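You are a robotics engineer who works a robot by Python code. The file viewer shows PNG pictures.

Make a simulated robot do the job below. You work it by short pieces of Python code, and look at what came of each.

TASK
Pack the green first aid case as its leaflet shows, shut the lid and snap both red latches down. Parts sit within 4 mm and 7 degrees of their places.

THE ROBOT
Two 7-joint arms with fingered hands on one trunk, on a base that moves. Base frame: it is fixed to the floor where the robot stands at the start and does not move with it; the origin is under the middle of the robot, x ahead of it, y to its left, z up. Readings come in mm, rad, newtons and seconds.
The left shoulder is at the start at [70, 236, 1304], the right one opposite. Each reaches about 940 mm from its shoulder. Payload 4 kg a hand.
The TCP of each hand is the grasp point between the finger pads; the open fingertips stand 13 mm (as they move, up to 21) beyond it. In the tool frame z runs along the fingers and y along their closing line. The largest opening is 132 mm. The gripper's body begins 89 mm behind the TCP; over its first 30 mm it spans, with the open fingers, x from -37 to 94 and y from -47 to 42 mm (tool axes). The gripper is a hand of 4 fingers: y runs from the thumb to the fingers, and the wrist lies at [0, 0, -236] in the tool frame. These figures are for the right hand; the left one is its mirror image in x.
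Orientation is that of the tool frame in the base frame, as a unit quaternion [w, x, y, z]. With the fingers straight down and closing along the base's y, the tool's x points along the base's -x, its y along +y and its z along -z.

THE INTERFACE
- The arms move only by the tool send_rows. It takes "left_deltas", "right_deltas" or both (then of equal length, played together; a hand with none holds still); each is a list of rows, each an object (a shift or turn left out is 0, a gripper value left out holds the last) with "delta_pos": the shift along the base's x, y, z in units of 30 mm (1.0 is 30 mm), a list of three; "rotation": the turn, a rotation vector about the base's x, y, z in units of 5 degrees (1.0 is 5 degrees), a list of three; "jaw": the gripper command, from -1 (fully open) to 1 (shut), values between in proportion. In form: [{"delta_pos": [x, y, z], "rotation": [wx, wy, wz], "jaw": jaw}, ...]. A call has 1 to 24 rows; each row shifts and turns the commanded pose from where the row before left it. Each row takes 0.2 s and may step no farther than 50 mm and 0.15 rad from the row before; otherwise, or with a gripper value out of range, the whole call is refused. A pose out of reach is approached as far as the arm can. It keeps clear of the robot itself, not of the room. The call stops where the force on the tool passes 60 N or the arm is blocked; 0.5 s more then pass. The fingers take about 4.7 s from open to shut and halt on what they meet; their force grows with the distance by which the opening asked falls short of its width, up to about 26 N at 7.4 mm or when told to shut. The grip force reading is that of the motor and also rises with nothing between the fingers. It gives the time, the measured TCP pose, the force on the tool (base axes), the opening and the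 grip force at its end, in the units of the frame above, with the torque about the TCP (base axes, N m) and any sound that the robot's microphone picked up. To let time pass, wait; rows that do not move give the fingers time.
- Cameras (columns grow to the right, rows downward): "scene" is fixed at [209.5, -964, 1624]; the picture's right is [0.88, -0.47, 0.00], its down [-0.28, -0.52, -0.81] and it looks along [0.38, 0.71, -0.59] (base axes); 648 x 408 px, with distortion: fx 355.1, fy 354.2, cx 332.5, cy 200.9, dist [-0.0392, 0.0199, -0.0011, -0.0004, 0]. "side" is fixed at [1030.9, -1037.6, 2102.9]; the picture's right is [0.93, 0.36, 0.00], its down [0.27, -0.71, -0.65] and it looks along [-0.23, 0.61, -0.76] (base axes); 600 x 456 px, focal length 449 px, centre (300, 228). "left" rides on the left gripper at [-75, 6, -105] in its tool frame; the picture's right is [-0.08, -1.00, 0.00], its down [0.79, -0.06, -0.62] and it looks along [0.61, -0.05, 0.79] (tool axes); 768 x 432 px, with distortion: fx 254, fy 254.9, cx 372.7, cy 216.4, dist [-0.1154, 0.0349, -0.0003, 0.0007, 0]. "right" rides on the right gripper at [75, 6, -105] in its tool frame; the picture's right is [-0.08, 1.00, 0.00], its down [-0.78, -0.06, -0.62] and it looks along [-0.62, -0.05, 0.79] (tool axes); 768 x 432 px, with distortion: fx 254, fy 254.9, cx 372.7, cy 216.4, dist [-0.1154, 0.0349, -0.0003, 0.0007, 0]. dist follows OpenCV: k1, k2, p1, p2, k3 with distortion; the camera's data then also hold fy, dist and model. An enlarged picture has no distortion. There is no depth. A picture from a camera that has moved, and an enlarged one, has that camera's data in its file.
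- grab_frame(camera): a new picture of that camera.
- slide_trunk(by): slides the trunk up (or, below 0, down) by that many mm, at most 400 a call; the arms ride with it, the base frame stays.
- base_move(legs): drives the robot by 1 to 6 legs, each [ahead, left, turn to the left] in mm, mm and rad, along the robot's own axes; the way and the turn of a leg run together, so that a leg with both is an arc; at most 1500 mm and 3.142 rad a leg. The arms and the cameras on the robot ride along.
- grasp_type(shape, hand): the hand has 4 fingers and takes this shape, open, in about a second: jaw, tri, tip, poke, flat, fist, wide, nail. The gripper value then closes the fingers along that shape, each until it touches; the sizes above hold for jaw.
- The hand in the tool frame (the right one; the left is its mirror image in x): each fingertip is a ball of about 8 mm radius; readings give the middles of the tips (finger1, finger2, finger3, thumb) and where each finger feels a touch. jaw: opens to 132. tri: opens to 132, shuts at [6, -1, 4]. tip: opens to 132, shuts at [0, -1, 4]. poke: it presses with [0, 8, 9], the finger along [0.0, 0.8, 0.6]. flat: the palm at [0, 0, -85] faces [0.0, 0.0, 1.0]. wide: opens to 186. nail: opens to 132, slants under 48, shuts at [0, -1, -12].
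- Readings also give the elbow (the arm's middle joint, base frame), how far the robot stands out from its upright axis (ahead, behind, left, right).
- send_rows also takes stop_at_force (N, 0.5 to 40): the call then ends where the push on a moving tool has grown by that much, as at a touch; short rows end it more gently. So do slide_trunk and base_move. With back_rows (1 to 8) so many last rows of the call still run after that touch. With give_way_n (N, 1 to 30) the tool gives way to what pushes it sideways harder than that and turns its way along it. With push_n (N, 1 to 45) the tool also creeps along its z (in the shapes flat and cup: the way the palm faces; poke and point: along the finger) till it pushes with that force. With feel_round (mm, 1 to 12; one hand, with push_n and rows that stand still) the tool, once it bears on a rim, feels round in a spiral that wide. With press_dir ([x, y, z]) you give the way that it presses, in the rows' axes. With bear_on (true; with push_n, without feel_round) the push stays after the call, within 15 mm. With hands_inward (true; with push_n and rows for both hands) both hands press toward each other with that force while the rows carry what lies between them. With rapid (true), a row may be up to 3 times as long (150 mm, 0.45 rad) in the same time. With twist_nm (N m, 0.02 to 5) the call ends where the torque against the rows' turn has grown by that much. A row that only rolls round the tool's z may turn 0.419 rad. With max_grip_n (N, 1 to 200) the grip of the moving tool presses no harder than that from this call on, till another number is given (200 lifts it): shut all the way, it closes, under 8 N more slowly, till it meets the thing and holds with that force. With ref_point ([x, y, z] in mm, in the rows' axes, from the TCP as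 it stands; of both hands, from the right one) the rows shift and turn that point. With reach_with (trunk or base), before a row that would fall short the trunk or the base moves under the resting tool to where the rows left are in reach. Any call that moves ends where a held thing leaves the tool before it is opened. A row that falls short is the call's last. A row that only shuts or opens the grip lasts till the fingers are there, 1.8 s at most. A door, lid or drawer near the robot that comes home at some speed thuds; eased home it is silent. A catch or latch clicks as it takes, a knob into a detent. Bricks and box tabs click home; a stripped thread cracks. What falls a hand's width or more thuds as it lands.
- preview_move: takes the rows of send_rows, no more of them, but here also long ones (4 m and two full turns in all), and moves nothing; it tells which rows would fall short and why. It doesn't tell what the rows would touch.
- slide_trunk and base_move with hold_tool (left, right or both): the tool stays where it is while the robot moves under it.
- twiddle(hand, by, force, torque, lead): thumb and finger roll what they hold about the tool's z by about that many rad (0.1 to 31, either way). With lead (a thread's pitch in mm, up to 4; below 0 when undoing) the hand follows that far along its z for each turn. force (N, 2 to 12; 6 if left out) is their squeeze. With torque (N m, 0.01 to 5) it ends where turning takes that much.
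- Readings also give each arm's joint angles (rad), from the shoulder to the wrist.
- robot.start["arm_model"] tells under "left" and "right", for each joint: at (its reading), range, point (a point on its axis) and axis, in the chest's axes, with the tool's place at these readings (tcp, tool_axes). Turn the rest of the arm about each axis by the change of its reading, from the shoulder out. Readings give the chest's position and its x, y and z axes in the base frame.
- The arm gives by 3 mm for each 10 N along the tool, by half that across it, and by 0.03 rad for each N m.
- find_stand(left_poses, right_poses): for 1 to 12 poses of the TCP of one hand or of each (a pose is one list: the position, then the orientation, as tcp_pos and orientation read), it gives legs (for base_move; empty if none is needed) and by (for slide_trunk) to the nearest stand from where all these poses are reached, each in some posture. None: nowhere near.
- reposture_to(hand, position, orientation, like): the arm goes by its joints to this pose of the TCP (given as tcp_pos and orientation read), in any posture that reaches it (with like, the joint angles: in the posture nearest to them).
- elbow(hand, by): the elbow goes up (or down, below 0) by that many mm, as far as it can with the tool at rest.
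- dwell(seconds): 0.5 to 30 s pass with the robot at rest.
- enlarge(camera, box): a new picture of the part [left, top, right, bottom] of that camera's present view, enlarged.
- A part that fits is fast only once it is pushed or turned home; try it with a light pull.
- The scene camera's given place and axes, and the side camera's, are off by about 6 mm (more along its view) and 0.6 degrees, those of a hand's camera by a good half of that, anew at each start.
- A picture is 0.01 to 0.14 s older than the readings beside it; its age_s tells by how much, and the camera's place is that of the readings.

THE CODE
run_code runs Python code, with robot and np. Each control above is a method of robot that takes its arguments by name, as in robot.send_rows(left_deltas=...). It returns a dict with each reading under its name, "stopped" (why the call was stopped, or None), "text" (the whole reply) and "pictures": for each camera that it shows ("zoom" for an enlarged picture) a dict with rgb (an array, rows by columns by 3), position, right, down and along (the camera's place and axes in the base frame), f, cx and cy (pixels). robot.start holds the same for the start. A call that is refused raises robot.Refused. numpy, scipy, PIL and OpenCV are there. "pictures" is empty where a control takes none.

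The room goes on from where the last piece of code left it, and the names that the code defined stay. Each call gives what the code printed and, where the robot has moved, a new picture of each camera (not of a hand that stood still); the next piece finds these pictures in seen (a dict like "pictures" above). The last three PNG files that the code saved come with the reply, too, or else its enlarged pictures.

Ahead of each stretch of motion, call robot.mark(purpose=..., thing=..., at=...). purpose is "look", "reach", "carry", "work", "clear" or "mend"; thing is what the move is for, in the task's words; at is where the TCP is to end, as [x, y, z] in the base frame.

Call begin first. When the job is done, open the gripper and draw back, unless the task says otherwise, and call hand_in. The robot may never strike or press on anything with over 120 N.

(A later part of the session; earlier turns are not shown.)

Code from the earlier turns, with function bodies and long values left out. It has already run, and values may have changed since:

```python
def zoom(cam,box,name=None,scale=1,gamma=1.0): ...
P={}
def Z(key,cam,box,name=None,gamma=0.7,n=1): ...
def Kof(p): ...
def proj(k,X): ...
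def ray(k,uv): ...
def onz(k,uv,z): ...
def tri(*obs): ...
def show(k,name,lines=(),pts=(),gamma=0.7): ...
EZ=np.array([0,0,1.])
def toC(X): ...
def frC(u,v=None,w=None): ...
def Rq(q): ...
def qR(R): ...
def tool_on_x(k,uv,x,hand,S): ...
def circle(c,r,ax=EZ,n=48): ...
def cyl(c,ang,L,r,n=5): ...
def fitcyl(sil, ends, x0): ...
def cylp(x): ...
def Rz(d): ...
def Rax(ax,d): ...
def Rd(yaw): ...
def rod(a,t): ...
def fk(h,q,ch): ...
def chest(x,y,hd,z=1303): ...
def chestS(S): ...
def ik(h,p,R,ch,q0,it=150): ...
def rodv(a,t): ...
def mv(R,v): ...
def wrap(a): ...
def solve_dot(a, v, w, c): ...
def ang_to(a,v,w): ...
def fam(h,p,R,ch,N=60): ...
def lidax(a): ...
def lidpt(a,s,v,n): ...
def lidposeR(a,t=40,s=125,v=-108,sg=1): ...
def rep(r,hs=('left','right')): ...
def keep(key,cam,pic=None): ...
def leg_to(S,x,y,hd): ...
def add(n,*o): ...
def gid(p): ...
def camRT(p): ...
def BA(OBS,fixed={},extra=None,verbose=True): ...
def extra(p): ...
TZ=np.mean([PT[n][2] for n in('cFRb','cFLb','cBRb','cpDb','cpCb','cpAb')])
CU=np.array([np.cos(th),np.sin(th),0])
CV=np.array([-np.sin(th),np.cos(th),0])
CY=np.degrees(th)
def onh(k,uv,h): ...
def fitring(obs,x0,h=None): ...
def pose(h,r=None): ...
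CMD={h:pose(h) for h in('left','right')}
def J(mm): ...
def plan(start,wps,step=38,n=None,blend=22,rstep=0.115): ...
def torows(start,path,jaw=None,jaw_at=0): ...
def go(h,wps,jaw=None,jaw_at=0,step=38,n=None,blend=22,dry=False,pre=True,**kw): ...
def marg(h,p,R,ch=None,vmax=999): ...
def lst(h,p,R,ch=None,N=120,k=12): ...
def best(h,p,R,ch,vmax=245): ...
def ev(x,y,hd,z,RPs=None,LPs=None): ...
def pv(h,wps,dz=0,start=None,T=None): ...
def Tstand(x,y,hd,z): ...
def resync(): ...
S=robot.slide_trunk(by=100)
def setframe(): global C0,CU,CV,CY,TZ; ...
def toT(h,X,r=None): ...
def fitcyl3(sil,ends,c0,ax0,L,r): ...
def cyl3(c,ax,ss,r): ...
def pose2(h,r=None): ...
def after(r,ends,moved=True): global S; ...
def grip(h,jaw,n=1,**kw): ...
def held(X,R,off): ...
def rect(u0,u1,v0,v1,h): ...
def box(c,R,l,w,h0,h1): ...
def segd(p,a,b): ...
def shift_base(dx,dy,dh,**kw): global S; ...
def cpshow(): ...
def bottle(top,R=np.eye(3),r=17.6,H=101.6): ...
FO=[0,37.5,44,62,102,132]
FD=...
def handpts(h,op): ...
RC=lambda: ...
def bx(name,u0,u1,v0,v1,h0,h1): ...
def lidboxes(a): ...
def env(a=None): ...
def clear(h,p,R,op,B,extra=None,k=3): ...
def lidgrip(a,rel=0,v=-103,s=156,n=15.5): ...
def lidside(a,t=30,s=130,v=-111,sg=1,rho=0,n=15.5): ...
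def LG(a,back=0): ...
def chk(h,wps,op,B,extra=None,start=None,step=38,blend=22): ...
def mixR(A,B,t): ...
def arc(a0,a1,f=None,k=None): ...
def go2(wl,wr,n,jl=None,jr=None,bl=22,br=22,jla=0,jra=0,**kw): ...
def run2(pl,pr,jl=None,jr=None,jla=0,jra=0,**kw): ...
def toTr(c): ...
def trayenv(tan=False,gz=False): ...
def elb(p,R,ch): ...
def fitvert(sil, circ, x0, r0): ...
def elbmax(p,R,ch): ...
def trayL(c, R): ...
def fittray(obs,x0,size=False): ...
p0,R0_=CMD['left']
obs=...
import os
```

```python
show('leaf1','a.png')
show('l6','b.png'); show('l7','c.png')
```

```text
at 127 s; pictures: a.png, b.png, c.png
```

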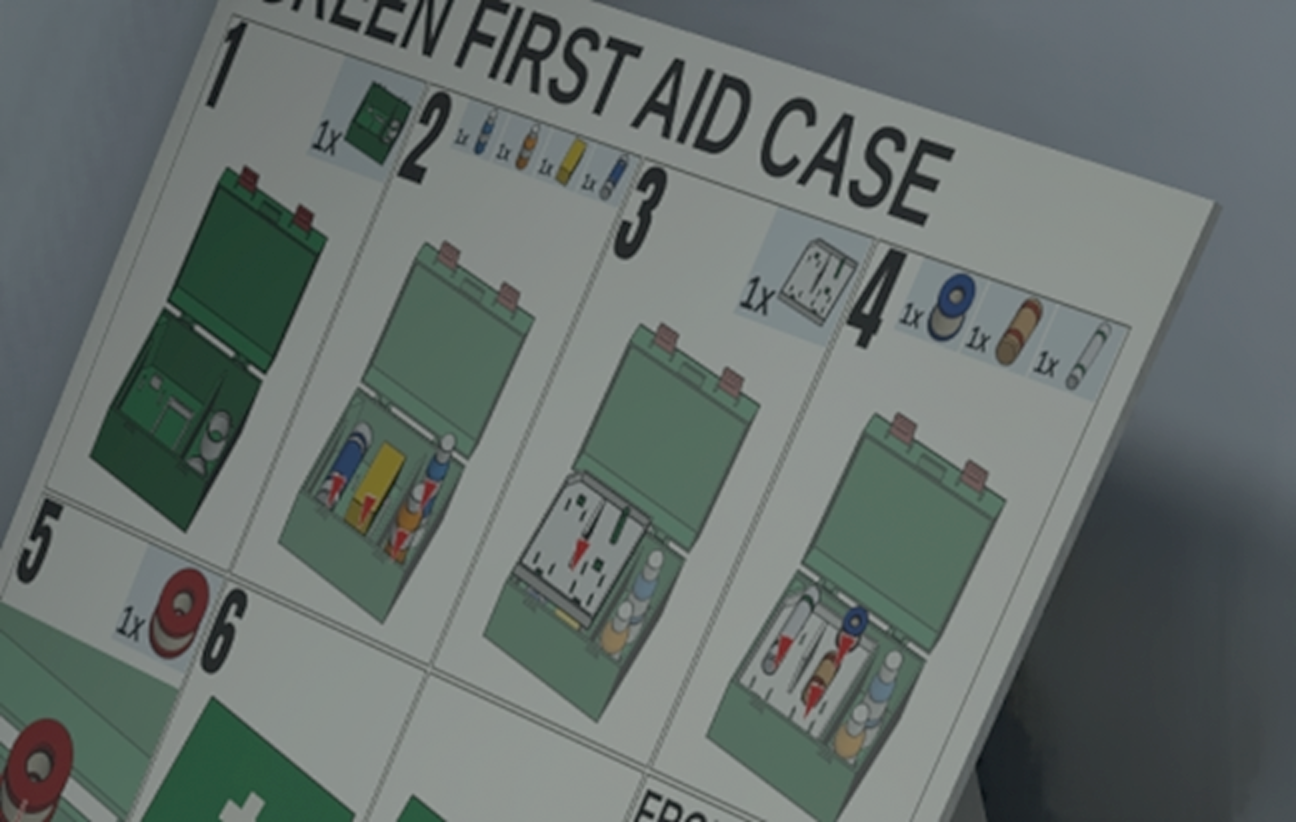

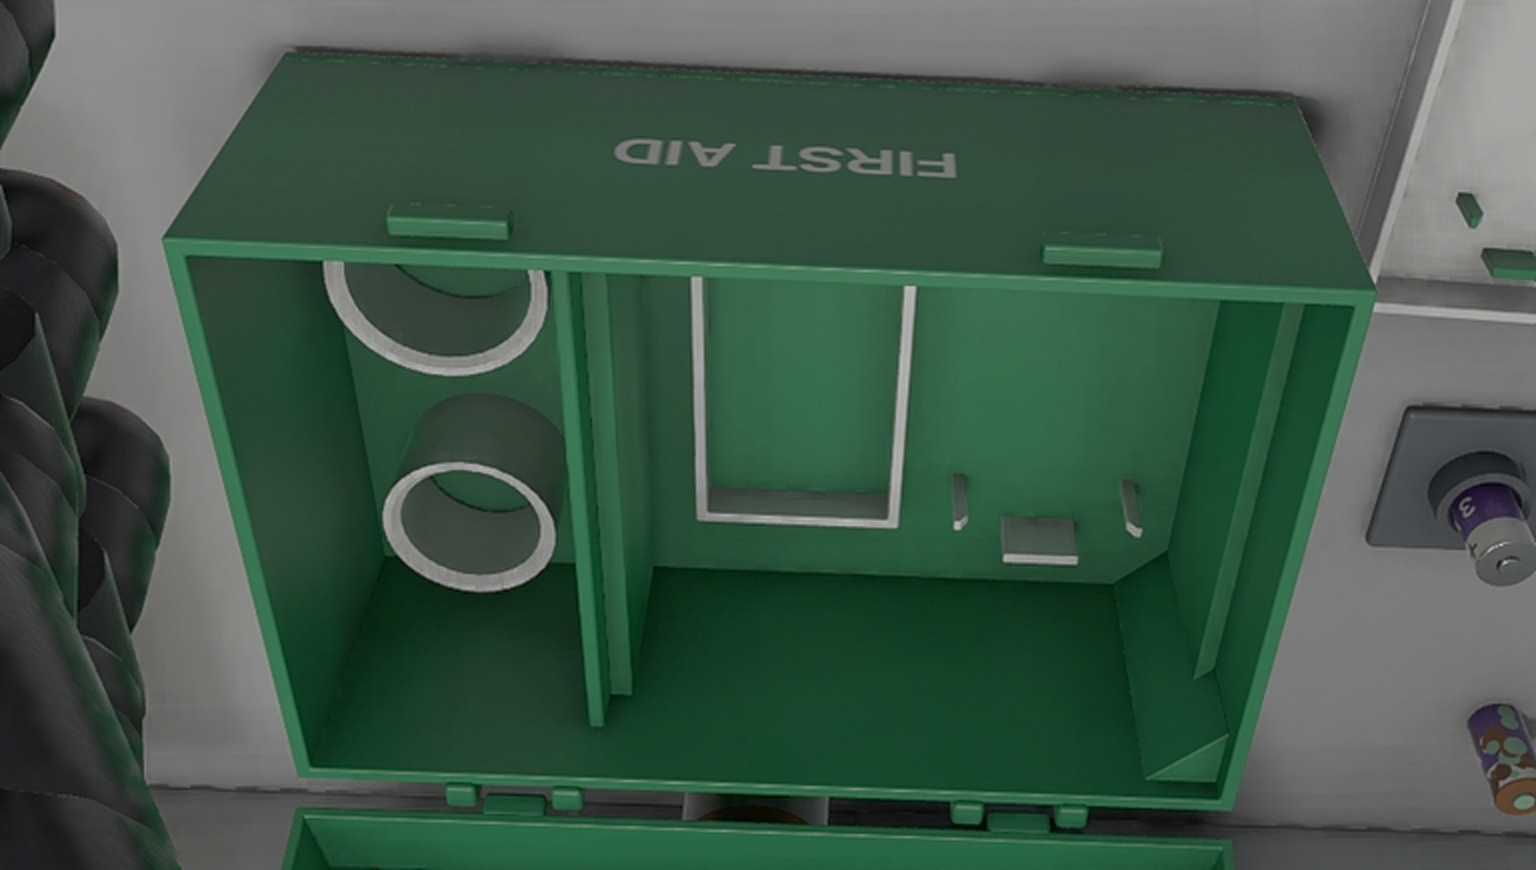

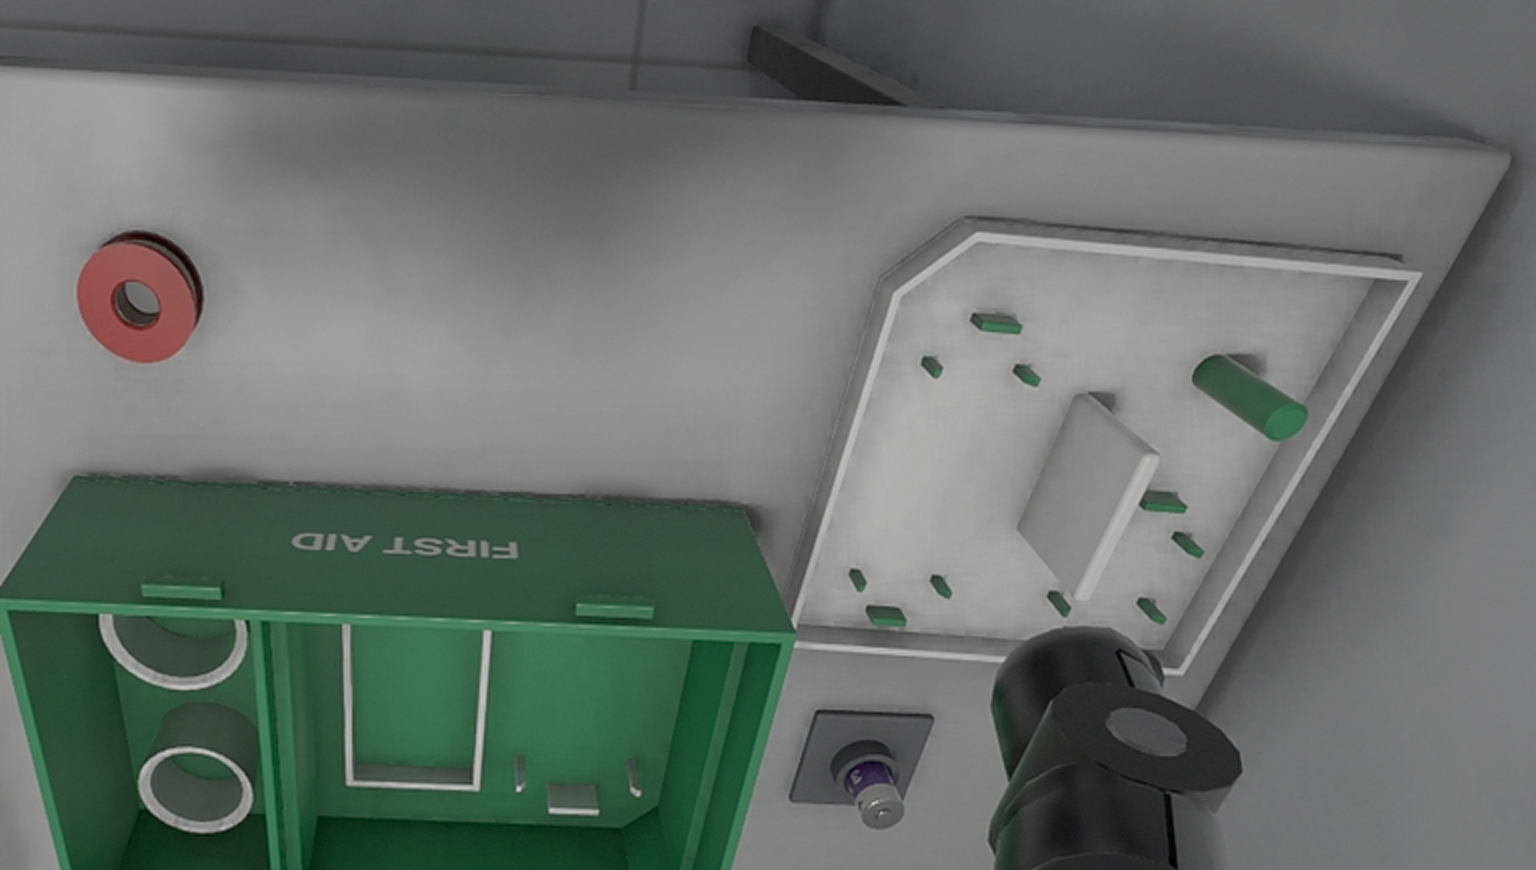

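```python
TOFF=CU*-0.15+CV*1.0+EZ*1.7
def tenv(tan=False): return [(n,c+(0 if n in('acap','abody') else TOFF),R,h) for n,c,R,h in trayenv(tan)]
GZ=frC([-7.55,77,73.7]); TN=frC([-36.65,-2,76.2]); PEG=frC([35.9,-2.3,102.7])
B=env()+tenv()
def mindrop(h,X,R,off,ops,B,m=1.5):
    for d in range(0,30):
        c=min(clear(h,*held(X+EZ*d,R,off),op,B,None,1)[0] for op in ops)
        if c[0]>=m: return d,c
    return 99,c
print('ends')
for yaw in(CY+90,CY-90):
  for lean in(-10,-5,0,5,10):
    for up in(3,5):
        R=Rax(CV,lean)@Rd(yaw); off=np.array([0,-1,4.5])+R.T@(-EZ*up)
        print(round(yaw),lean,up,mindrop('left',GZ,R,off,(102,110),B))
print('across')
for yaw in(CY,CY+180):
  for lean in(0,-10,-20):
    for du in(0,-30,-35,45):
        R=Rax(CU,lean)@Rd(yaw); off=np.array([0,-1,4.5])+R.T@(-EZ*0-CU*du)
        print(round(yaw),lean,du,mindrop('left',GZ,R,off,(23,30),B))
```

```text
ends
97 -10 3 (29, (1.8, 'front', 'f3 dist'))
97 -10 5 (27, (1.8, 'front', 'f3 dist'))
97 -5 3 (24, (2.0, 'front', 'f1 dist'))
97 -5 5 (22, (2.0, 'front', 'f1 dist'))
97 0 3 (18, (1.5, 'front', 'f1 dist'))
97 0 5 (16, (1.5, 'front', 'f1 dist'))
97 5 3 (13, (2.2, 'front', 'f3 dist'))
97 5 5 (11, (2.2, 'front', 'f3 dist'))
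97 10 3 (12, (1.9, 'stop', 't dist'))
97 10 5 (10, (1.9, 'stop', 't dist'))
-83 -10 3 (29, (2.3, 'front', 't dist'))
-83 -10 5 (27, (2.3, 'front', 't dist'))
-83 -5 3 (23, (1.8, 'front', 't dist'))
-83 -5 5 (21, (1.8, 'front', 't dist'))
-83 0 3 (18, (2.4, 'front', 't dist'))
-83 0 5 (16, (2.4, 'front', 't dist'))
-83 5 3 (15, (1.7, 'chamf', 'f3 dist'))
-83 5 5 (13, (1.7, 'chamf', 'f3 dist'))
-83 10 3 (18, (1.5, 'chamf', 'f3 dist'))
-83 10 5 (16, (1.5, 'chamf', 'f3 dist'))
across
7 0 0 (99, (-0.6, 'handle', 't dist'))
7 0 -30 (11, (1.5, 'lwall', 'f1 dist'))
7 0 -35 (11, (1.5, 'lwall', 'f2 dist'))
7 0 45 (16, (2.2, 'chamf', 'f1 dist'))
7 -10 0 (24, (1.5, 'handle', 't dist'))
7 -10 -30 (18, (2.0, 'lwall', 'f1 dist'))
7 -10 -35 (18, (2.0, 'lwall', 'f1 dist'))
7 -10 45 (99, (-7.0, 'lid L', 'cam'))
7 -20 0 (24, (2.0, 'lwall', 'f1 dist'))
7 -20 -30 (24, (2.0, 'lwall', 'f1 dist'))
7 -20 -35 (24, (2.0, 'lwall', 'f3 dist'))
7 -20 45 (99, (-15.3, 'lid L', 'cam'))
187 0 0 (99, (-4.9, 'handle', 'f2 dist'))
187 0 -30 (99, (-4.9, 'handle', 'f3 dist'))
187 0 -35 (99, (-4.9, 'handle', 'f3 dist'))
187 0 45 (99, (-4.9, 'handle', 'f1 dist'))
187 -10 0 (99, (0.3, 'handle', 'f3 dist'))
187 -10 -30 (99, (0.3, 'handle', 'f3 dist'))
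187 -10 -35 (99, (0.3, 'handle', 'f3 dist'))
187 -10 45 (99, (0.3, 'handle', 'f1 dist'))
187 -20 0 (22, (1.5, 'handle', 'f2 dist'))
187 -20 -30 (22, (1.5, 'handle', 'f3 dist'))
187 -20 -35 (22, (1.5, 'handle', 'f3 dist'))
187 -20 45 (22, (1.5, 'handle', 'f1 dist'))
at 127 s; pictures: none, as the robot has not moved
```

```python
print(FO); print(FD)
for lean in(0,5,10,15,20):
  for pit in(0,-5):
    for du in(-26,-28,-30,-33):
      o=[]
      for up in(0,2):
        R=Rax(CU,lean)@Rax(CV,pit)@Rd(CY); off=np.array([0,-1,4.5+up])+R.T@(-CU*du)
        o.append(mindrop('left',GZ,R,off,(22,29),B,1.0))
      print(lean,pit,du,o)
Z('g1','side',(275,155,320,202),n=3); Z('g2','scene',(255,165,300,200),n=3)
ax=Rz(104.7)@[1,0,0]; gc=np.array([537,162,TZ+12.5])
show('g1','a.png'); show('g2','b.png')
```

```text
[0, 37.5, 44, 62, 102, 132]
[[ 36.  -41.   23.   -8.    8.    5.  -41.  -39.  -20.  -11.  -10.    4. ]
 [ 48.3 -43.5  40.6  -9.   26.    5.  -52.8 -42.6 -36.2 -12.8 -28.5   2.7]
 [ 51.  -45.   44.7  -9.2  30.    5.  -55.3 -44.2 -39.5 -13.7 -31.1   2.5]
 [ 55.  -46.5  52.  -10.5  39.    5.  -58.4 -46.  -46.  -14.  -40.5   3.3]
 [ 57.5 -50.   63.5 -15.   60.    5.5 -61.5 -48.  -63.  -14.5 -62.5   3. ]
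 [ 50.  -53.   63.  -20.   74.    5.  -57.  -47.  -70.  -16.5 -76.    4. ]]
0 0 -26 [(25, (1.2, 'handle', 't dist')), (23, (1.2, 'handle', 't dist'))]
0 0 -28 [(18, (1.2, 'handle', 't mid')), (16, (1.2, 'handle', 't mid'))]
0 0 -30 [(10, (1.1, 'lwall', 'f2 dist')), (8, (1.1, 'lwall', 'f2 dist'))]
0 0 -33 [(10, (1.1, 'lwall', 'f2 dist')), (8, (1.1, 'lwall', 'f2 dist'))]
0 -5 -26 [(18, (1.0, 'handle', 't mid')), (16, (1.2, 'handle', 't mid'))]
0 -5 -28 [(12, (1.1, 'lwall', 'f3 dist')), (10, (1.1, 'lwall', 'f3 dist'))]
0 -5 -30 [(12, (1.1, 'lwall', 'f3 dist')), (10, (1.1, 'lwall', 'f3 dist'))]
0 -5 -33 [(12, (1.1, 'lwall', 'f3 dist')), (10, (1.1, 'lwall', 'f3 dist'))]
5 0 -26 [(29, (1.0, 'handle', 't dist')), (28, (1.4, 'handle', 't dist'))]
5 0 -28 [(23, (1.0, 'handle', 't mid')), (22, (1.1, 'handle', 't mid'))]
5 0 -30 [(6, (1.0, 'lwall', 'f2 dist')), (4, (1.1, 'lwall', 'f3 dist'))]
5 0 -33 [(7, (1.1, 'post', 't dist')), (5, (1.2, 'post', 't dist'))]
5 -5 -26 [(26, (1.2, 'handle', 't mid')), (23, (1.0, 'handle', 't mid'))]
5 -5 -28 [(9, (1.4, 'lwall', 'f3 dist')), (6, (1.0, 'lwall', 'f3 dist'))]
5 -5 -30 [(9, (1.4, 'lwall', 'f3 dist')), (6, (1.0, 'lwall', 'f3 dist'))]
5 -5 -33 [(9, (1.4, 'lwall', 'f3 dist')), (6, (1.0, 'lwall', 'f3 dist'))]
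10 0 -26 [(99, (-0.4, 'handle', 't mid')), (99, (0.2, 'handle', 't dist'))]
10 0 -28 [(28, (1.0, 'handle', 't mid')), (26, (1.0, 'handle', 't mid'))]
10 0 -30 [(5, (1.0, 'post', 't dist')), (3, (1.1, 'post', 't dist'))]
10 0 -33 [(9, (1.3, 'post', 't dist')), (7, (1.4, 'post', 't dist'))]
10 -5 -26 [(99, (0.9, 'handle', 't dist')), (28, (1.0, 'handle', 't dist'))]
10 -5 -28 [(5, (1.4, 'lwall', 'f3 dist')), (3, (1.6, 'lwall', 'f3 dist'))]
10 -5 -30 [(6, (1.4, 'post', 't dist')), (4, (1.3, 'post', 't dist'))]
10 -5 -33 [(9, (1.3, 'post', 't dist')), (7, (1.2, 'post', 't dist'))]
15 0 -26 [(99, (-1.5, 'handle', 't mid')), (99, (-1.1, 'handle', 't mid'))]
15 0 -28 [(99, (0.4, 'handle', 't mid')), (99, (0.8, 'handle', 't mid'))]
15 0 -30 [(7, (1.1, 'post', 't dist')), (5, (1.2, 'post', 't dist'))]
15 0 -33 [(11, (1.5, 'post', 't dist')), (9, (1.6, 'post', 't dist'))]
15 -5 -26 [(99, (-0.1, 'handle', 't mid')), (99, (0.4, 'handle', 't mid'))]
15 -5 -28 [(3, (1.8, 'handle', 't mid')), (1, (1.8, 'post', 't dist'))]
15 -5 -30 [(7, (1.0, 'post', 't dist')), (6, (1.4, 'post', 't dist'))]
15 -5 -33 [(11, (1.5, 'post', 't dist')), (9, (1.4, 'post', 't dist'))]
20 0 -26 [(99, (-1.7, 'handle', 't mid')), (99, (-1.8, 'handle', 't mid'))]
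20 0 -28 [(99, (0.2, 'handle', 't mid')), (99, (0.2, 'handle', 't mid'))]
20 0 -30 [(9, (1.2, 'post', 't dist')), (7, (1.3, 'post', 't dist'))]
20 0 -33 [(13, (1.7, 'post', 't dist')), (11, (1.7, 'post', 't dist'))]
20 -5 -26 [(99, (-0.2, 'handle', 't mid')), (99, (-0.1, 'handle', 't mid'))]
20 -5 -28 [(5, (1.7, 'handle', 't mid')), (3, (1.8, 'post', 't dist'))]
20 -5 -30 [(9, (1.1, 'post', 't dist')), (7, (1.0, 'post', 't dist'))]
20 -5 -33 [(13, (1.7, 'post', 't dist')), (11, (1.6, 'post', 't dist'))]
at 127 s; pictures: a.png, b.png
```

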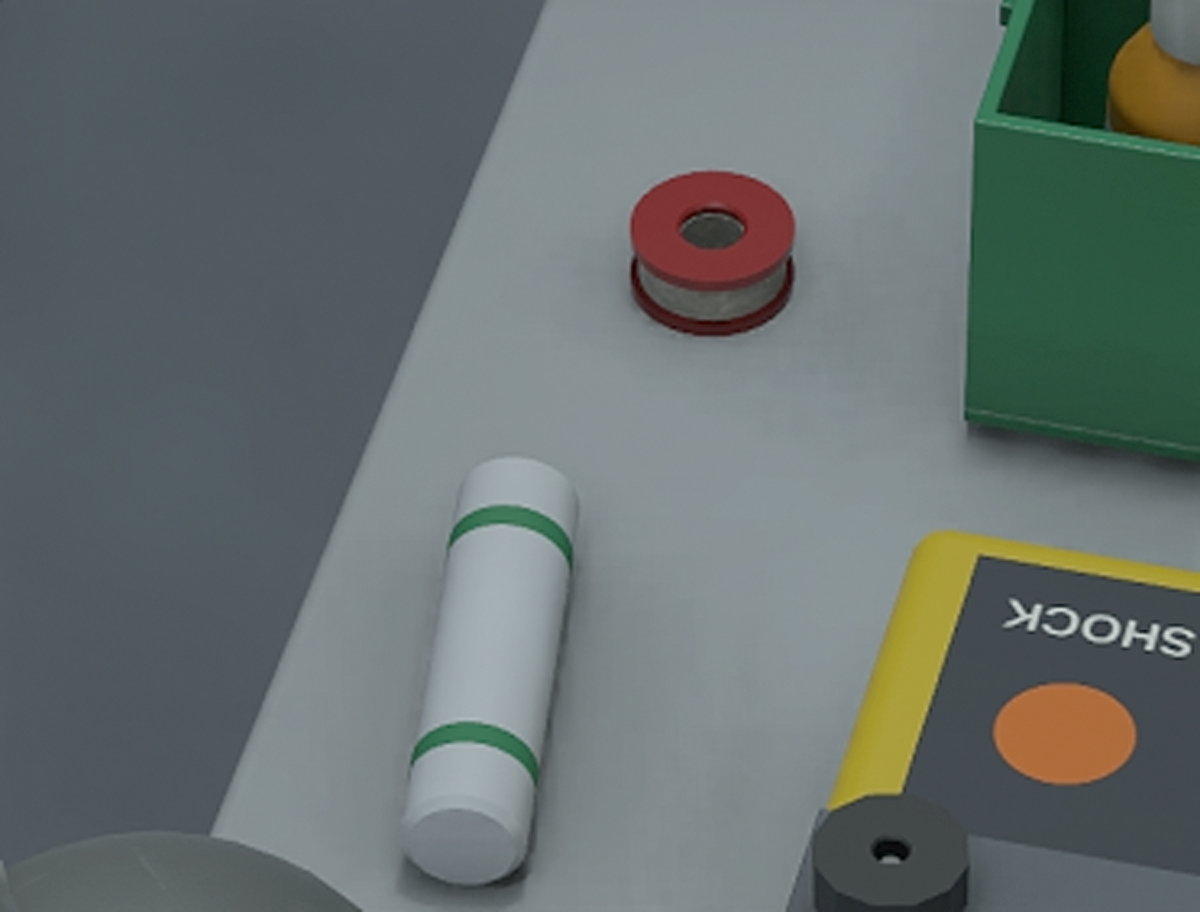

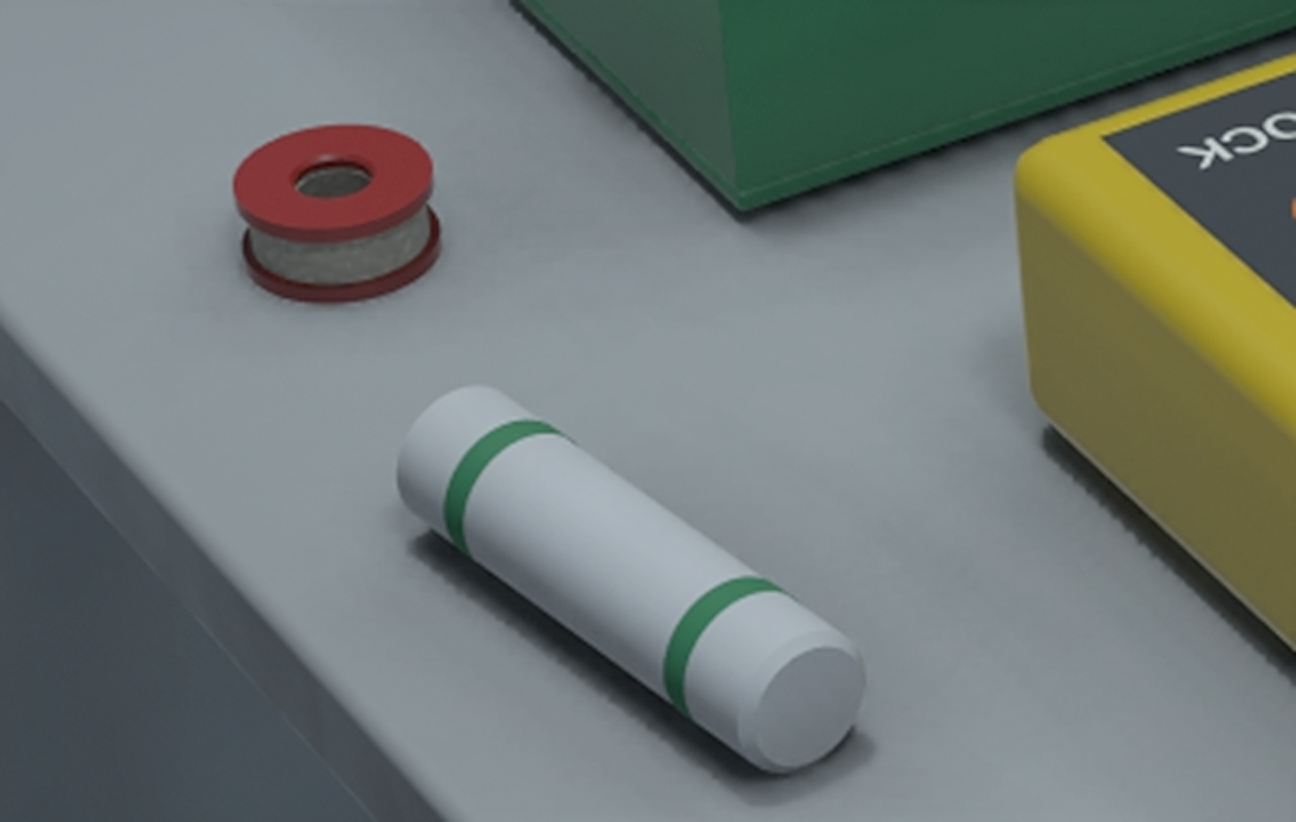

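```python
sil=[('g1',(450,540)),('g1',(411,765)),('g1',(572,565)),('g1',(538,790)),('g2',(465,552)),('g2',(690,716)),('g2',(575,442)),('g2',(795,597))]
x,e=fitcyl(sil,[('g1',(464,845),-1),('g2',(807,707),-1)],[537,162,np.radians(104.7),104,12.5]); print(x,np.degrees(x[2]),e)
endp=tri(('g1',(464,845)),('g2',(807,707))); print(endp)
Z('n1','side',(220,385,275,430),'a.png',n=3); Z('n2','scene',(445,315,505,360),'b.png',n=3)
chA=chest(225,142,24,1402); chB=chestS(S)
for nm,p_,yaws,ch in[('tan pick',[729.6,-687,TZ+22],(-19.5,160.5),chB),('tan place',TN+EZ*8,(CY,CY+170,CY+180),chA),('tan over',TN+EZ*70,(CY+180,),chA),('peg',PEG-EZ*10,(CY,CY+90,CY-90,CY+170,CY+180),chA),('peg over',PEG+EZ*40,(CY+180,),chA),('blue',[724.5,-305.4,TZ+20],(0,90,180,-90),chA)]:
    for y in yaws:
        b=best('right',np.array(p_),Rd(y),ch,999); print(nm,round(y),None if b is None else b[[0,1,2,3,4,5,6,10]].round(2))
```

```text
[ 640.61 -223.24    1.83 -695.83   12.66] 104.95716006377276 1.4220969288244643
(array([550.65, 115.62, 829.95]), [0.0, 0.0])
tan pick -20 [ 0.27  0.87  0.76  0.47 -0.97 -1.13 -1.09  0.43]
tan pick 160 [ 0.27  0.87  0.76  0.47 -0.97 -1.13  2.05  0.43]
tan place 7 [ 1.39 -0.09 -1.96  1.25 -1.17 -0.05  1.67  0.3 ]
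tan place 177 [ 1.39 -0.09 -1.96  1.25 -1.17 -0.05 -1.3   0.3 ]
tan place 187 [ 1.39 -0.09 -1.96  1.25 -1.17 -0.05 -1.47  0.3 ]
tan over 187 [ 1.6  -0.09 -2.03  1.41 -1.12  0.1  -1.32  0.31]
peg 7 [ 1.41 -0.11 -1.97  1.   -1.17  0.06  1.46  0.29]
peg 97 [ 1.41 -0.11 -1.97  1.   -1.17  0.06 -0.11  0.29]
peg -83 [ 0.45 -0.26 -0.47  1.23 -0.02 -1.75  0.86  0.14]
peg 177 [ 1.41 -0.11 -1.97  1.   -1.17  0.06 -1.51  0.29]
peg 187 [ 1.41 -0.11 -1.97  1.   -1.17  0.06 -1.68  0.29]
peg over 187 [ 1.57 -0.1  -2.06  1.15 -1.12  0.2  -1.54  0.3 ]
blue 0 [-0.55  1.18  0.16  1.46 -1.12 -0.28  0.11  0.32]
blue 90 [-0.55  1.18  0.16  1.46 -1.12 -0.28 -1.46  0.32]
blue 180 [-0.58  1.37 -0.06  1.5  -0.92 -0.12 -2.88  0.12]
blue -90 [-0.55  1.18  0.16  1.46 -1.12 -0.28  1.68  0.32]
at 127 s; pictures: a.png, b.png
```

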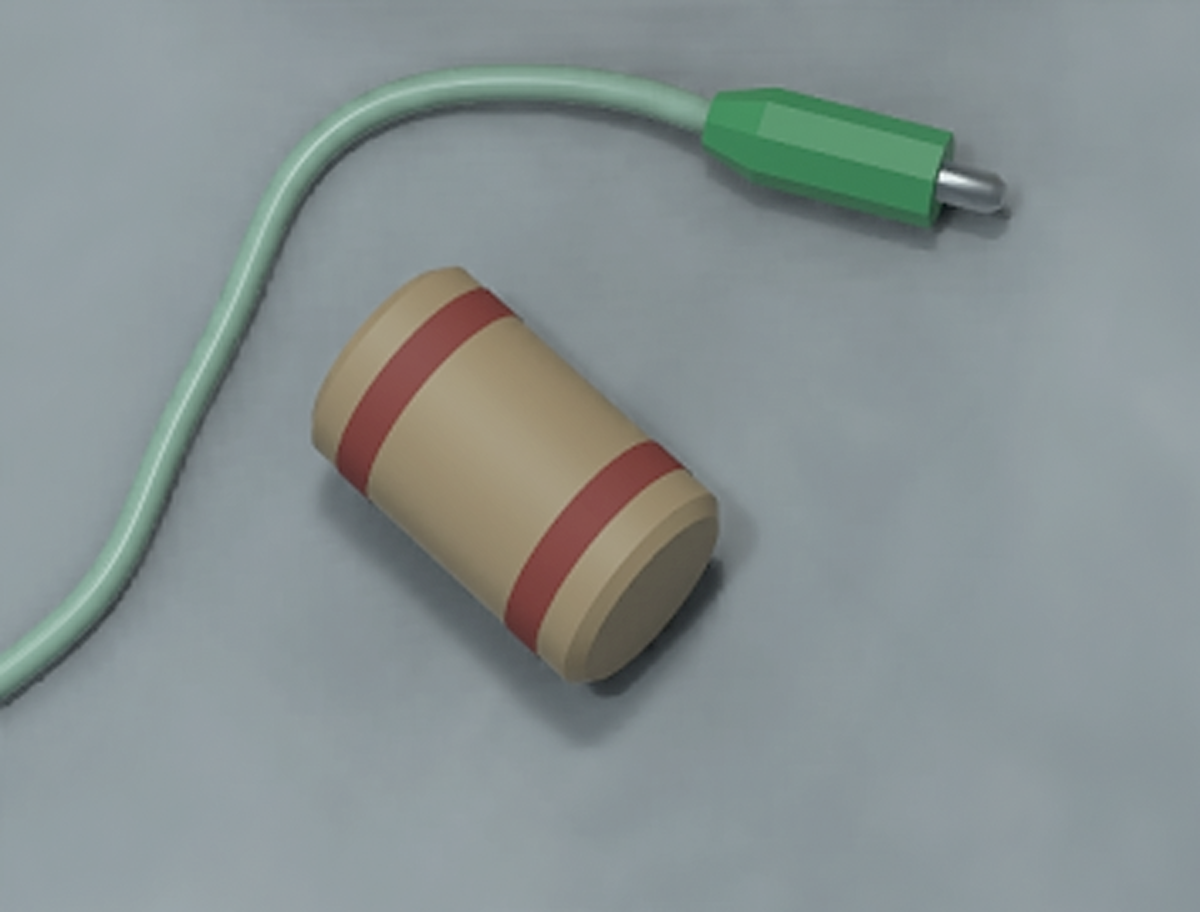

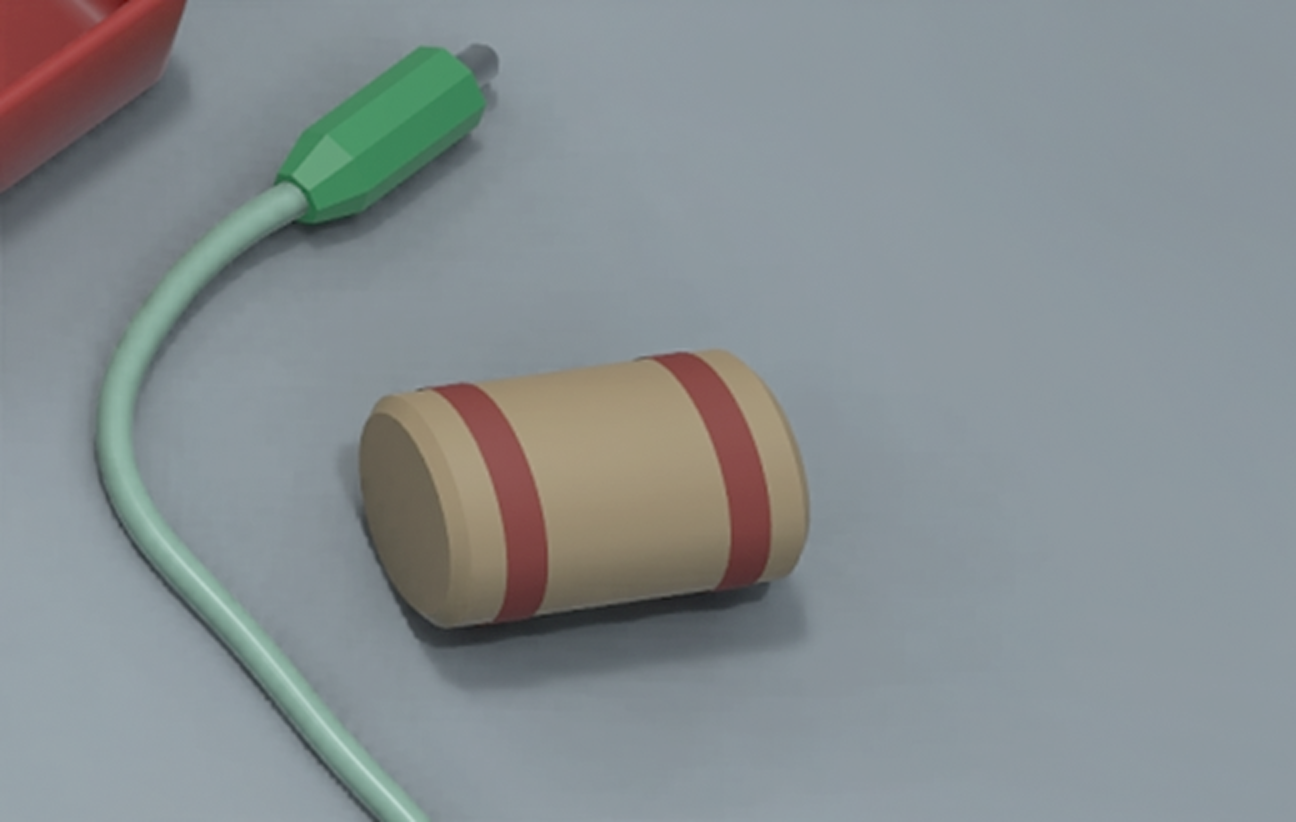

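```python
sil=[('n1',(335,462)),('n1',(537,652)),('n1',(521,319)),('n1',(652,440)),('n2',(480,384)),('n2',(635,361)),('n2',(545,613)),('n2',(715,591))]
x,e=fitcyl(sil,[('n1',(652,597),1),('n2',(406,509),-1)],[729.6,-687,np.radians(-19.5),52,15]); print(x,np.degrees(x[2]),e)
nc=np.array([x[0],x[1],TZ+x[4]]); ny=np.degrees(x[2]); Rn=Rd(ny)
for uv in [(250,270),(310,150),(400,95),(520,80),(700,115),(760,180),(930,220)]:
    print('cord in tool',Rn.T@(onz('n1',uv,TZ+3)-nc))
B=env()+tenv()
for yaw in(CY+180,CY):
  for lean in(0,-5,5):
    for du in(0,-1,-2,-3):
        R=Rax(CU,lean)@Rd(yaw); print(round(yaw),lean,du,[mindrop('right',TN,R,np.array([0,-1,4.5+up])+R.T@(-CU*du),(27,35),B,0.5) for up in(0,2)])
print('ends')
for yaw in(CY+90,CY-90):
  for lean in(0,5,10,15):
        Rl=Rax(CV,lean); R=Rl@Rd(yaw); X=TN+CU*27-Rl@(CU*26); print(round(yaw),lean,[mindrop('right',X,R,np.array([0,-1,4.5+up]),(49,56),B,0.5) for up in(4,7)])
```

```text
[ 729.1  -686.86   -0.34   52.13   14.79] -19.320086459870613 0.4486169688230994
cord in tool [51.24 -1.99 11.79]
cord in tool [56.92 15.17 11.79]
cord in tool [52.81 28.82 11.79]
cord in tool [41.39 41.26 11.79]
cord in tool [18.5  54.07 11.79]
cord in tool [ 5.67 52.91 11.79]
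cord in tool [-16.38  64.19  11.79]
187 0 0 [(2, (0.6, 'post', 'f1 dist')), (0, (0.6, 'post', 'f1 dist'))]
187 0 -1 [(4, (0.8, 'post', 'f1 dist')), (2, (0.8, 'post', 'f1 dist'))]
187 0 -2 [(5, (0.8, 'post', 'f1 dist')), (3, (0.8, 'post', 'f1 dist'))]
187 0 -3 [(6, (1.0, 'post', 'f1 dist')), (4, (1.0, 'post', 'f1 dist'))]
187 -5 0 [(0, (0.5, 'post', 'f1 dist')), (0, (0.7, 'handle', 't mid'))]
187 -5 -1 [(2, (0.7, 'post', 'f1 dist')), (0, (0.7, 'post', 'f1 dist'))]
187 -5 -2 [(3, (0.7, 'post', 'f1 dist')), (1, (0.7, 'post', 'f1 dist'))]
187 -5 -3 [(4, (0.9, 'post', 'f1 dist')), (2, (0.9, 'post', 'f1 dist'))]
187 5 0 [(4, (0.6, 'post', 'f1 dist')), (2, (0.6, 'post', 'f1 dist'))]
187 5 -1 [(6, (0.8, 'post', 'f1 dist')), (4, (0.8, 'post', 'f1 dist'))]
187 5 -2 [(7, (0.8, 'post', 'f1 dist')), (5, (0.8, 'post', 'f1 dist'))]
187 5 -3 [(8, (1.0, 'post', 'f1 dist')), (6, (1.0, 'post', 'f1 dist'))]
7 0 0 [(99, (-4.8, 'handle', 'f3 dist')), (99, (-3.1, 'handle', 'f3 dist'))]
7 0 -1 [(99, (-4.8, 'handle', 'f3 dist')), (99, (-3.1, 'handle', 'f3 dist'))]
7 0 -2 [(99, (-4.8, 'handle', 'f3 dist')), (99, (-3.1, 'handle', 'f3 dist'))]
7 0 -3 [(99, (-4.8, 'handle', 'f3 dist')), (99, (-3.1, 'handle', 'f3 dist'))]
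7 -5 0 [(99, (-7.4, 'handle', 'f3 dist')), (99, (-6.1, 'handle', 'f3 dist'))]
7 -5 -1 [(99, (-7.4, 'handle', 'f3 dist')), (99, (-6.1, 'handle', 'f3 dist'))]
7 -5 -2 [(99, (-7.4, 'handle', 'f3 dist')), (99, (-6.1, 'handle', 'f3 dist'))]
7 -5 -3 [(99, (-7.4, 'handle', 'f3 dist')), (99, (-6.1, 'handle', 'f3 dist'))]
7 5 0 [(99, (-2.2, 'handle', 'f3 dist')), (99, (-0.8, 'handle', 'f3 dist'))]
7 5 -1 [(99, (-2.2, 'handle', 'f3 dist')), (99, (-0.8, 'handle', 'f3 dist'))]
7 5 -2 [(99, (-2.2, 'handle', 'f3 dist')), (99, (-0.8, 'handle', 'f3 dist'))]
7 5 -3 [(99, (-2.2, 'handle', 'f3 dist')), (99, (-0.8, 'handle', 'f3 dist'))]
ends
97 0 [(14, (1.3, 'front', 'f1 dist')), (11, (1.3, 'front', 'f1 dist'))]
97 5 [(8, (1.0, 'front', 'f1 dist')), (5, (1.1, 'front', 'f1 dist'))]
97 10 [(2, (0.9, 'front', 'f1 dist')), (0, (2.0, 'front', 'f1 dist'))]
97 15 [(3, (0.7, 'peg', 't mid')), (1, (0.5, 'peg', 't mid'))]
-83 0 [(12, (0.5, 'front', 't dist')), (9, (0.5, 'front', 't dist'))]
-83 5 [(7, (1.1, 'front', 't dist')), (4, (1.2, 'front', 't dist'))]
-83 10 [(3, (0.6, 'peg', 'f2 mid')), (1, (0.6, 'peg', 'f2 mid'))]
-83 15 [(11, (0.5, 'peg', 'f2 mid')), (10, (0.5, 'peg', 'f2 mid'))]
at 127 s; pictures: none, as the robot has not moved
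```

```python
gy=104.9; gax=Rz(gy)@np.array([1.,0,0]); gc=np.array([537.2,163,TZ+12.5]); Rgz=Rd(gy-90)
goff=np.array([0,-1,4.5+5]); noff=np.array([0,-1,4.5+1])
gp=held(gc,Rgz,goff)[0]; npk=held(nc,Rn,noff)[0]
p0,R0_=CMD['left']
wl=[(p0+EZ*42,R0_),(frC([-90,-40,150]),Rd(9)),(gp+EZ*85+CV*25,Rgz),(gp+EZ*42,Rgz)]
print(chk('left',wl,[14,20,60,100,122],env()+tenv()))
wr=[(npk+EZ*100+np.array([0,35,0]),Rn),(npk+EZ*42,Rn)]
pl=plan(CMD['left'],wl,38,20,25); pr=plan(CMD['right'],wr,38,20,25)
print(robot.preview_move(left_deltas=torows(CMD['left'],pl),right_deltas=torows(CMD['right'],pr))['text'])
print(toC([p for p,_ in pl]).round())
print(pv('right',wr+[(npk,Rn),(npk+EZ*100,Rn)]))
F=fam('right',npk,Rn,chB); F=F[(F[:,2]<0)&(F[:,4]<0)]; print(F[::4].round(2))
```

```text
[(3.8, ('handle', 't dist'), 0), (5.3, ('handle', 'f1 dist'), 3), (36.2, ('acap', 't dist'), 21), (37.9, ('front', 'f1 dist'), 36), (50.8, ('table', 'f1 dist'), 59)]
every row is in reach
left fingertips at the last pose, as now bent (base frame): [[556.0, 179.0, 879.0], [534.0, 173.0, 879.0], [512.0, 166.0, 878.0], [539.0, 155.0, 880.0]]
right fingertips at the last pose, as now bent (base frame): [[719.0, -649.0, 878.0], [741.0, -656.0, 878.0], [763.0, -664.0, 878.0], [719.0, -718.0, 880.0]]
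[[   0.   38.  108.]
 [  -1.   37.  119.]
 [  -6.   33.  133.]
 [ -16.   24.  142.]
 [ -31.   11.  146.]
 [ -48.   -4.  147.]
 [ -65.  -19.  148.]
 [ -81.  -35.  148.]
 [ -93.  -53.  145.]
 [-103.  -73.  141.]
 [-112.  -93.  136.]
 [-120. -114.  131.]
 [-128. -134.  125.]
 [-137. -155.  120.]
 [-145. -175.  113.]
 [-151. -193.  105.]
 [-155. -208.   91.]
 [-156. -219.   77.]
 [-156. -225.   68.]
 [-156. -227.   64.]]
every row is in reach
[[   0.81    1.     -1.45    0.12   -1.07    0.45   -0.18  575.37 -459.84 1255.67    0.09]
 [   0.81    1.18   -1.57    0.52   -0.92    0.44    0.1   544.87 -503.41 1288.85    0.49]
 [   0.98    1.22   -1.96    0.66   -0.72    0.54    0.34  544.4  -511.5  1309.33    0.61]
 [   1.15    1.22   -2.32    0.75   -0.52    0.6     0.55  549.88 -512.32 1324.68    0.25]]
at 127 s; pictures: scene, side
```

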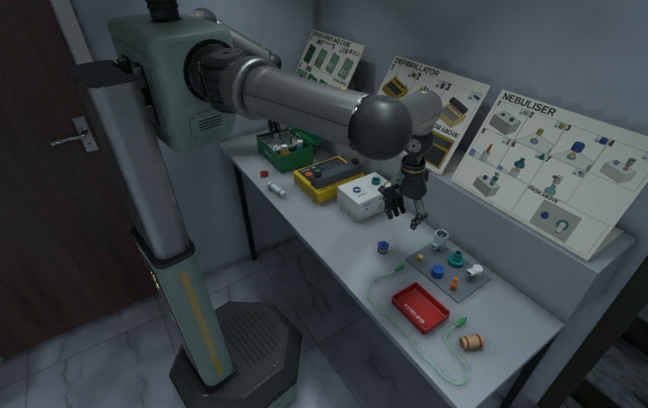

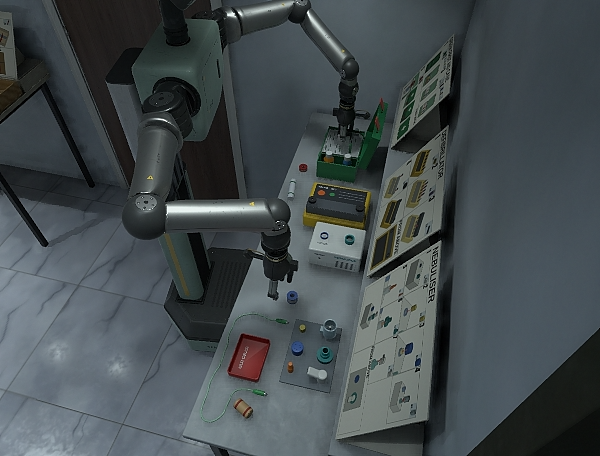

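```python
robot.mark(purpose='clear',thing='white tray',at=(p0+EZ*42).tolist())
grip('left',J(16))
robot.mark(purpose='reach',thing='white gauze roll and tan bandage',at=gp.tolist())
run2(pl,pr,jl=J(120),jla=1)
Z('l','left',(200,20,584,300)); show('l','a.png',cyl3(gc,gax,(-52,52),10.5)+cyl3(gc,gax,(-50,50),12.5))
nax=Rz(ny)@np.array([1.,0,0])
Z('r','right',(270,60,490,230)); show('r','b.png',cyl3(nc,nax,(-26,26),12.5)+cyl3(nc,nax,(-24,24),14.8))
Z('sd','side',(275,120,375,202),'c.png',n=3)
```

```text
left err [-0.99  0.5  -0.52] [-0.11 -0.12 -0.  ]
t 128.4 stopped: None {}
left [661.5 446.9 922.1] C [ -0.04  39.6  101.81] ypr [6.42 0.1  0.35] F [0.2, 0.4, 0.2] M [-0.04, -0.04, 0.02] open 15.3 gf 0.0
   q [1.616, 0.754, -2.218, 1.475, -0.963, 0.082, -2.557] elbowC [-223.07  122.89  577.31] tips [[-22.9, 15.5, 6.2], [-0.7, 15.7, 4.9], [22.8, 16.0, 5.5], [-0.4, -18.0, 4.3]] {}
{'left_mean force': [0.21, -0.55, 0.68], 'right_mean force': [-0.02, -0.13, 0.02]}
left err [-1.43  1.76 -0.4 ] [ 0.14 -0.21 -0.31]
right err [0.57 0.15 0.5 ] [ 0.07 -0.25  0.09]
t 133.4 stopped: None {}
left [536.2 166.5 884. ] C [-156.63 -224.61   63.71] ypr [14.59 -0.24  0.08] F [-0.1, -0.3, 0.5] M [0.01, -0.02, 0.03] open 121.3 gf 0.1
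   q [1.421, 0.408, -2.133, 2.007, -1.047, -0.384, -1.616] elbowC [-154.15   24.85  514.61] tips [[-22.5, 67.4, 5.2], [0.6, 68.0, 6.0], [22.3, 67.8, 5.6], [0.4, -69.6, 4.1]] {}
right [ 731.  -686.4  882.4] C [  -60.78 -1094.2     62.11] ypr [-19.23  -0.21   0.15] F [-0.7, 0.5, -0.4] M [-0.01, 0.0, -0.02] open 47.5 gf 0.1
   q [1.243, 1.344, -2.126, 0.852, -0.789, 0.464, 0.33] elbowC [-244.39 -914.39  533.41] tips [[23.4, 31.1, 4.8], [0.7, 31.5, 5.9], [-23.3, 30.6, 5.1], [-0.1, -33.9, 2.8]] {}
at 133 s; pictures: scene, right, left, side, a.png, b.png, c.png
```

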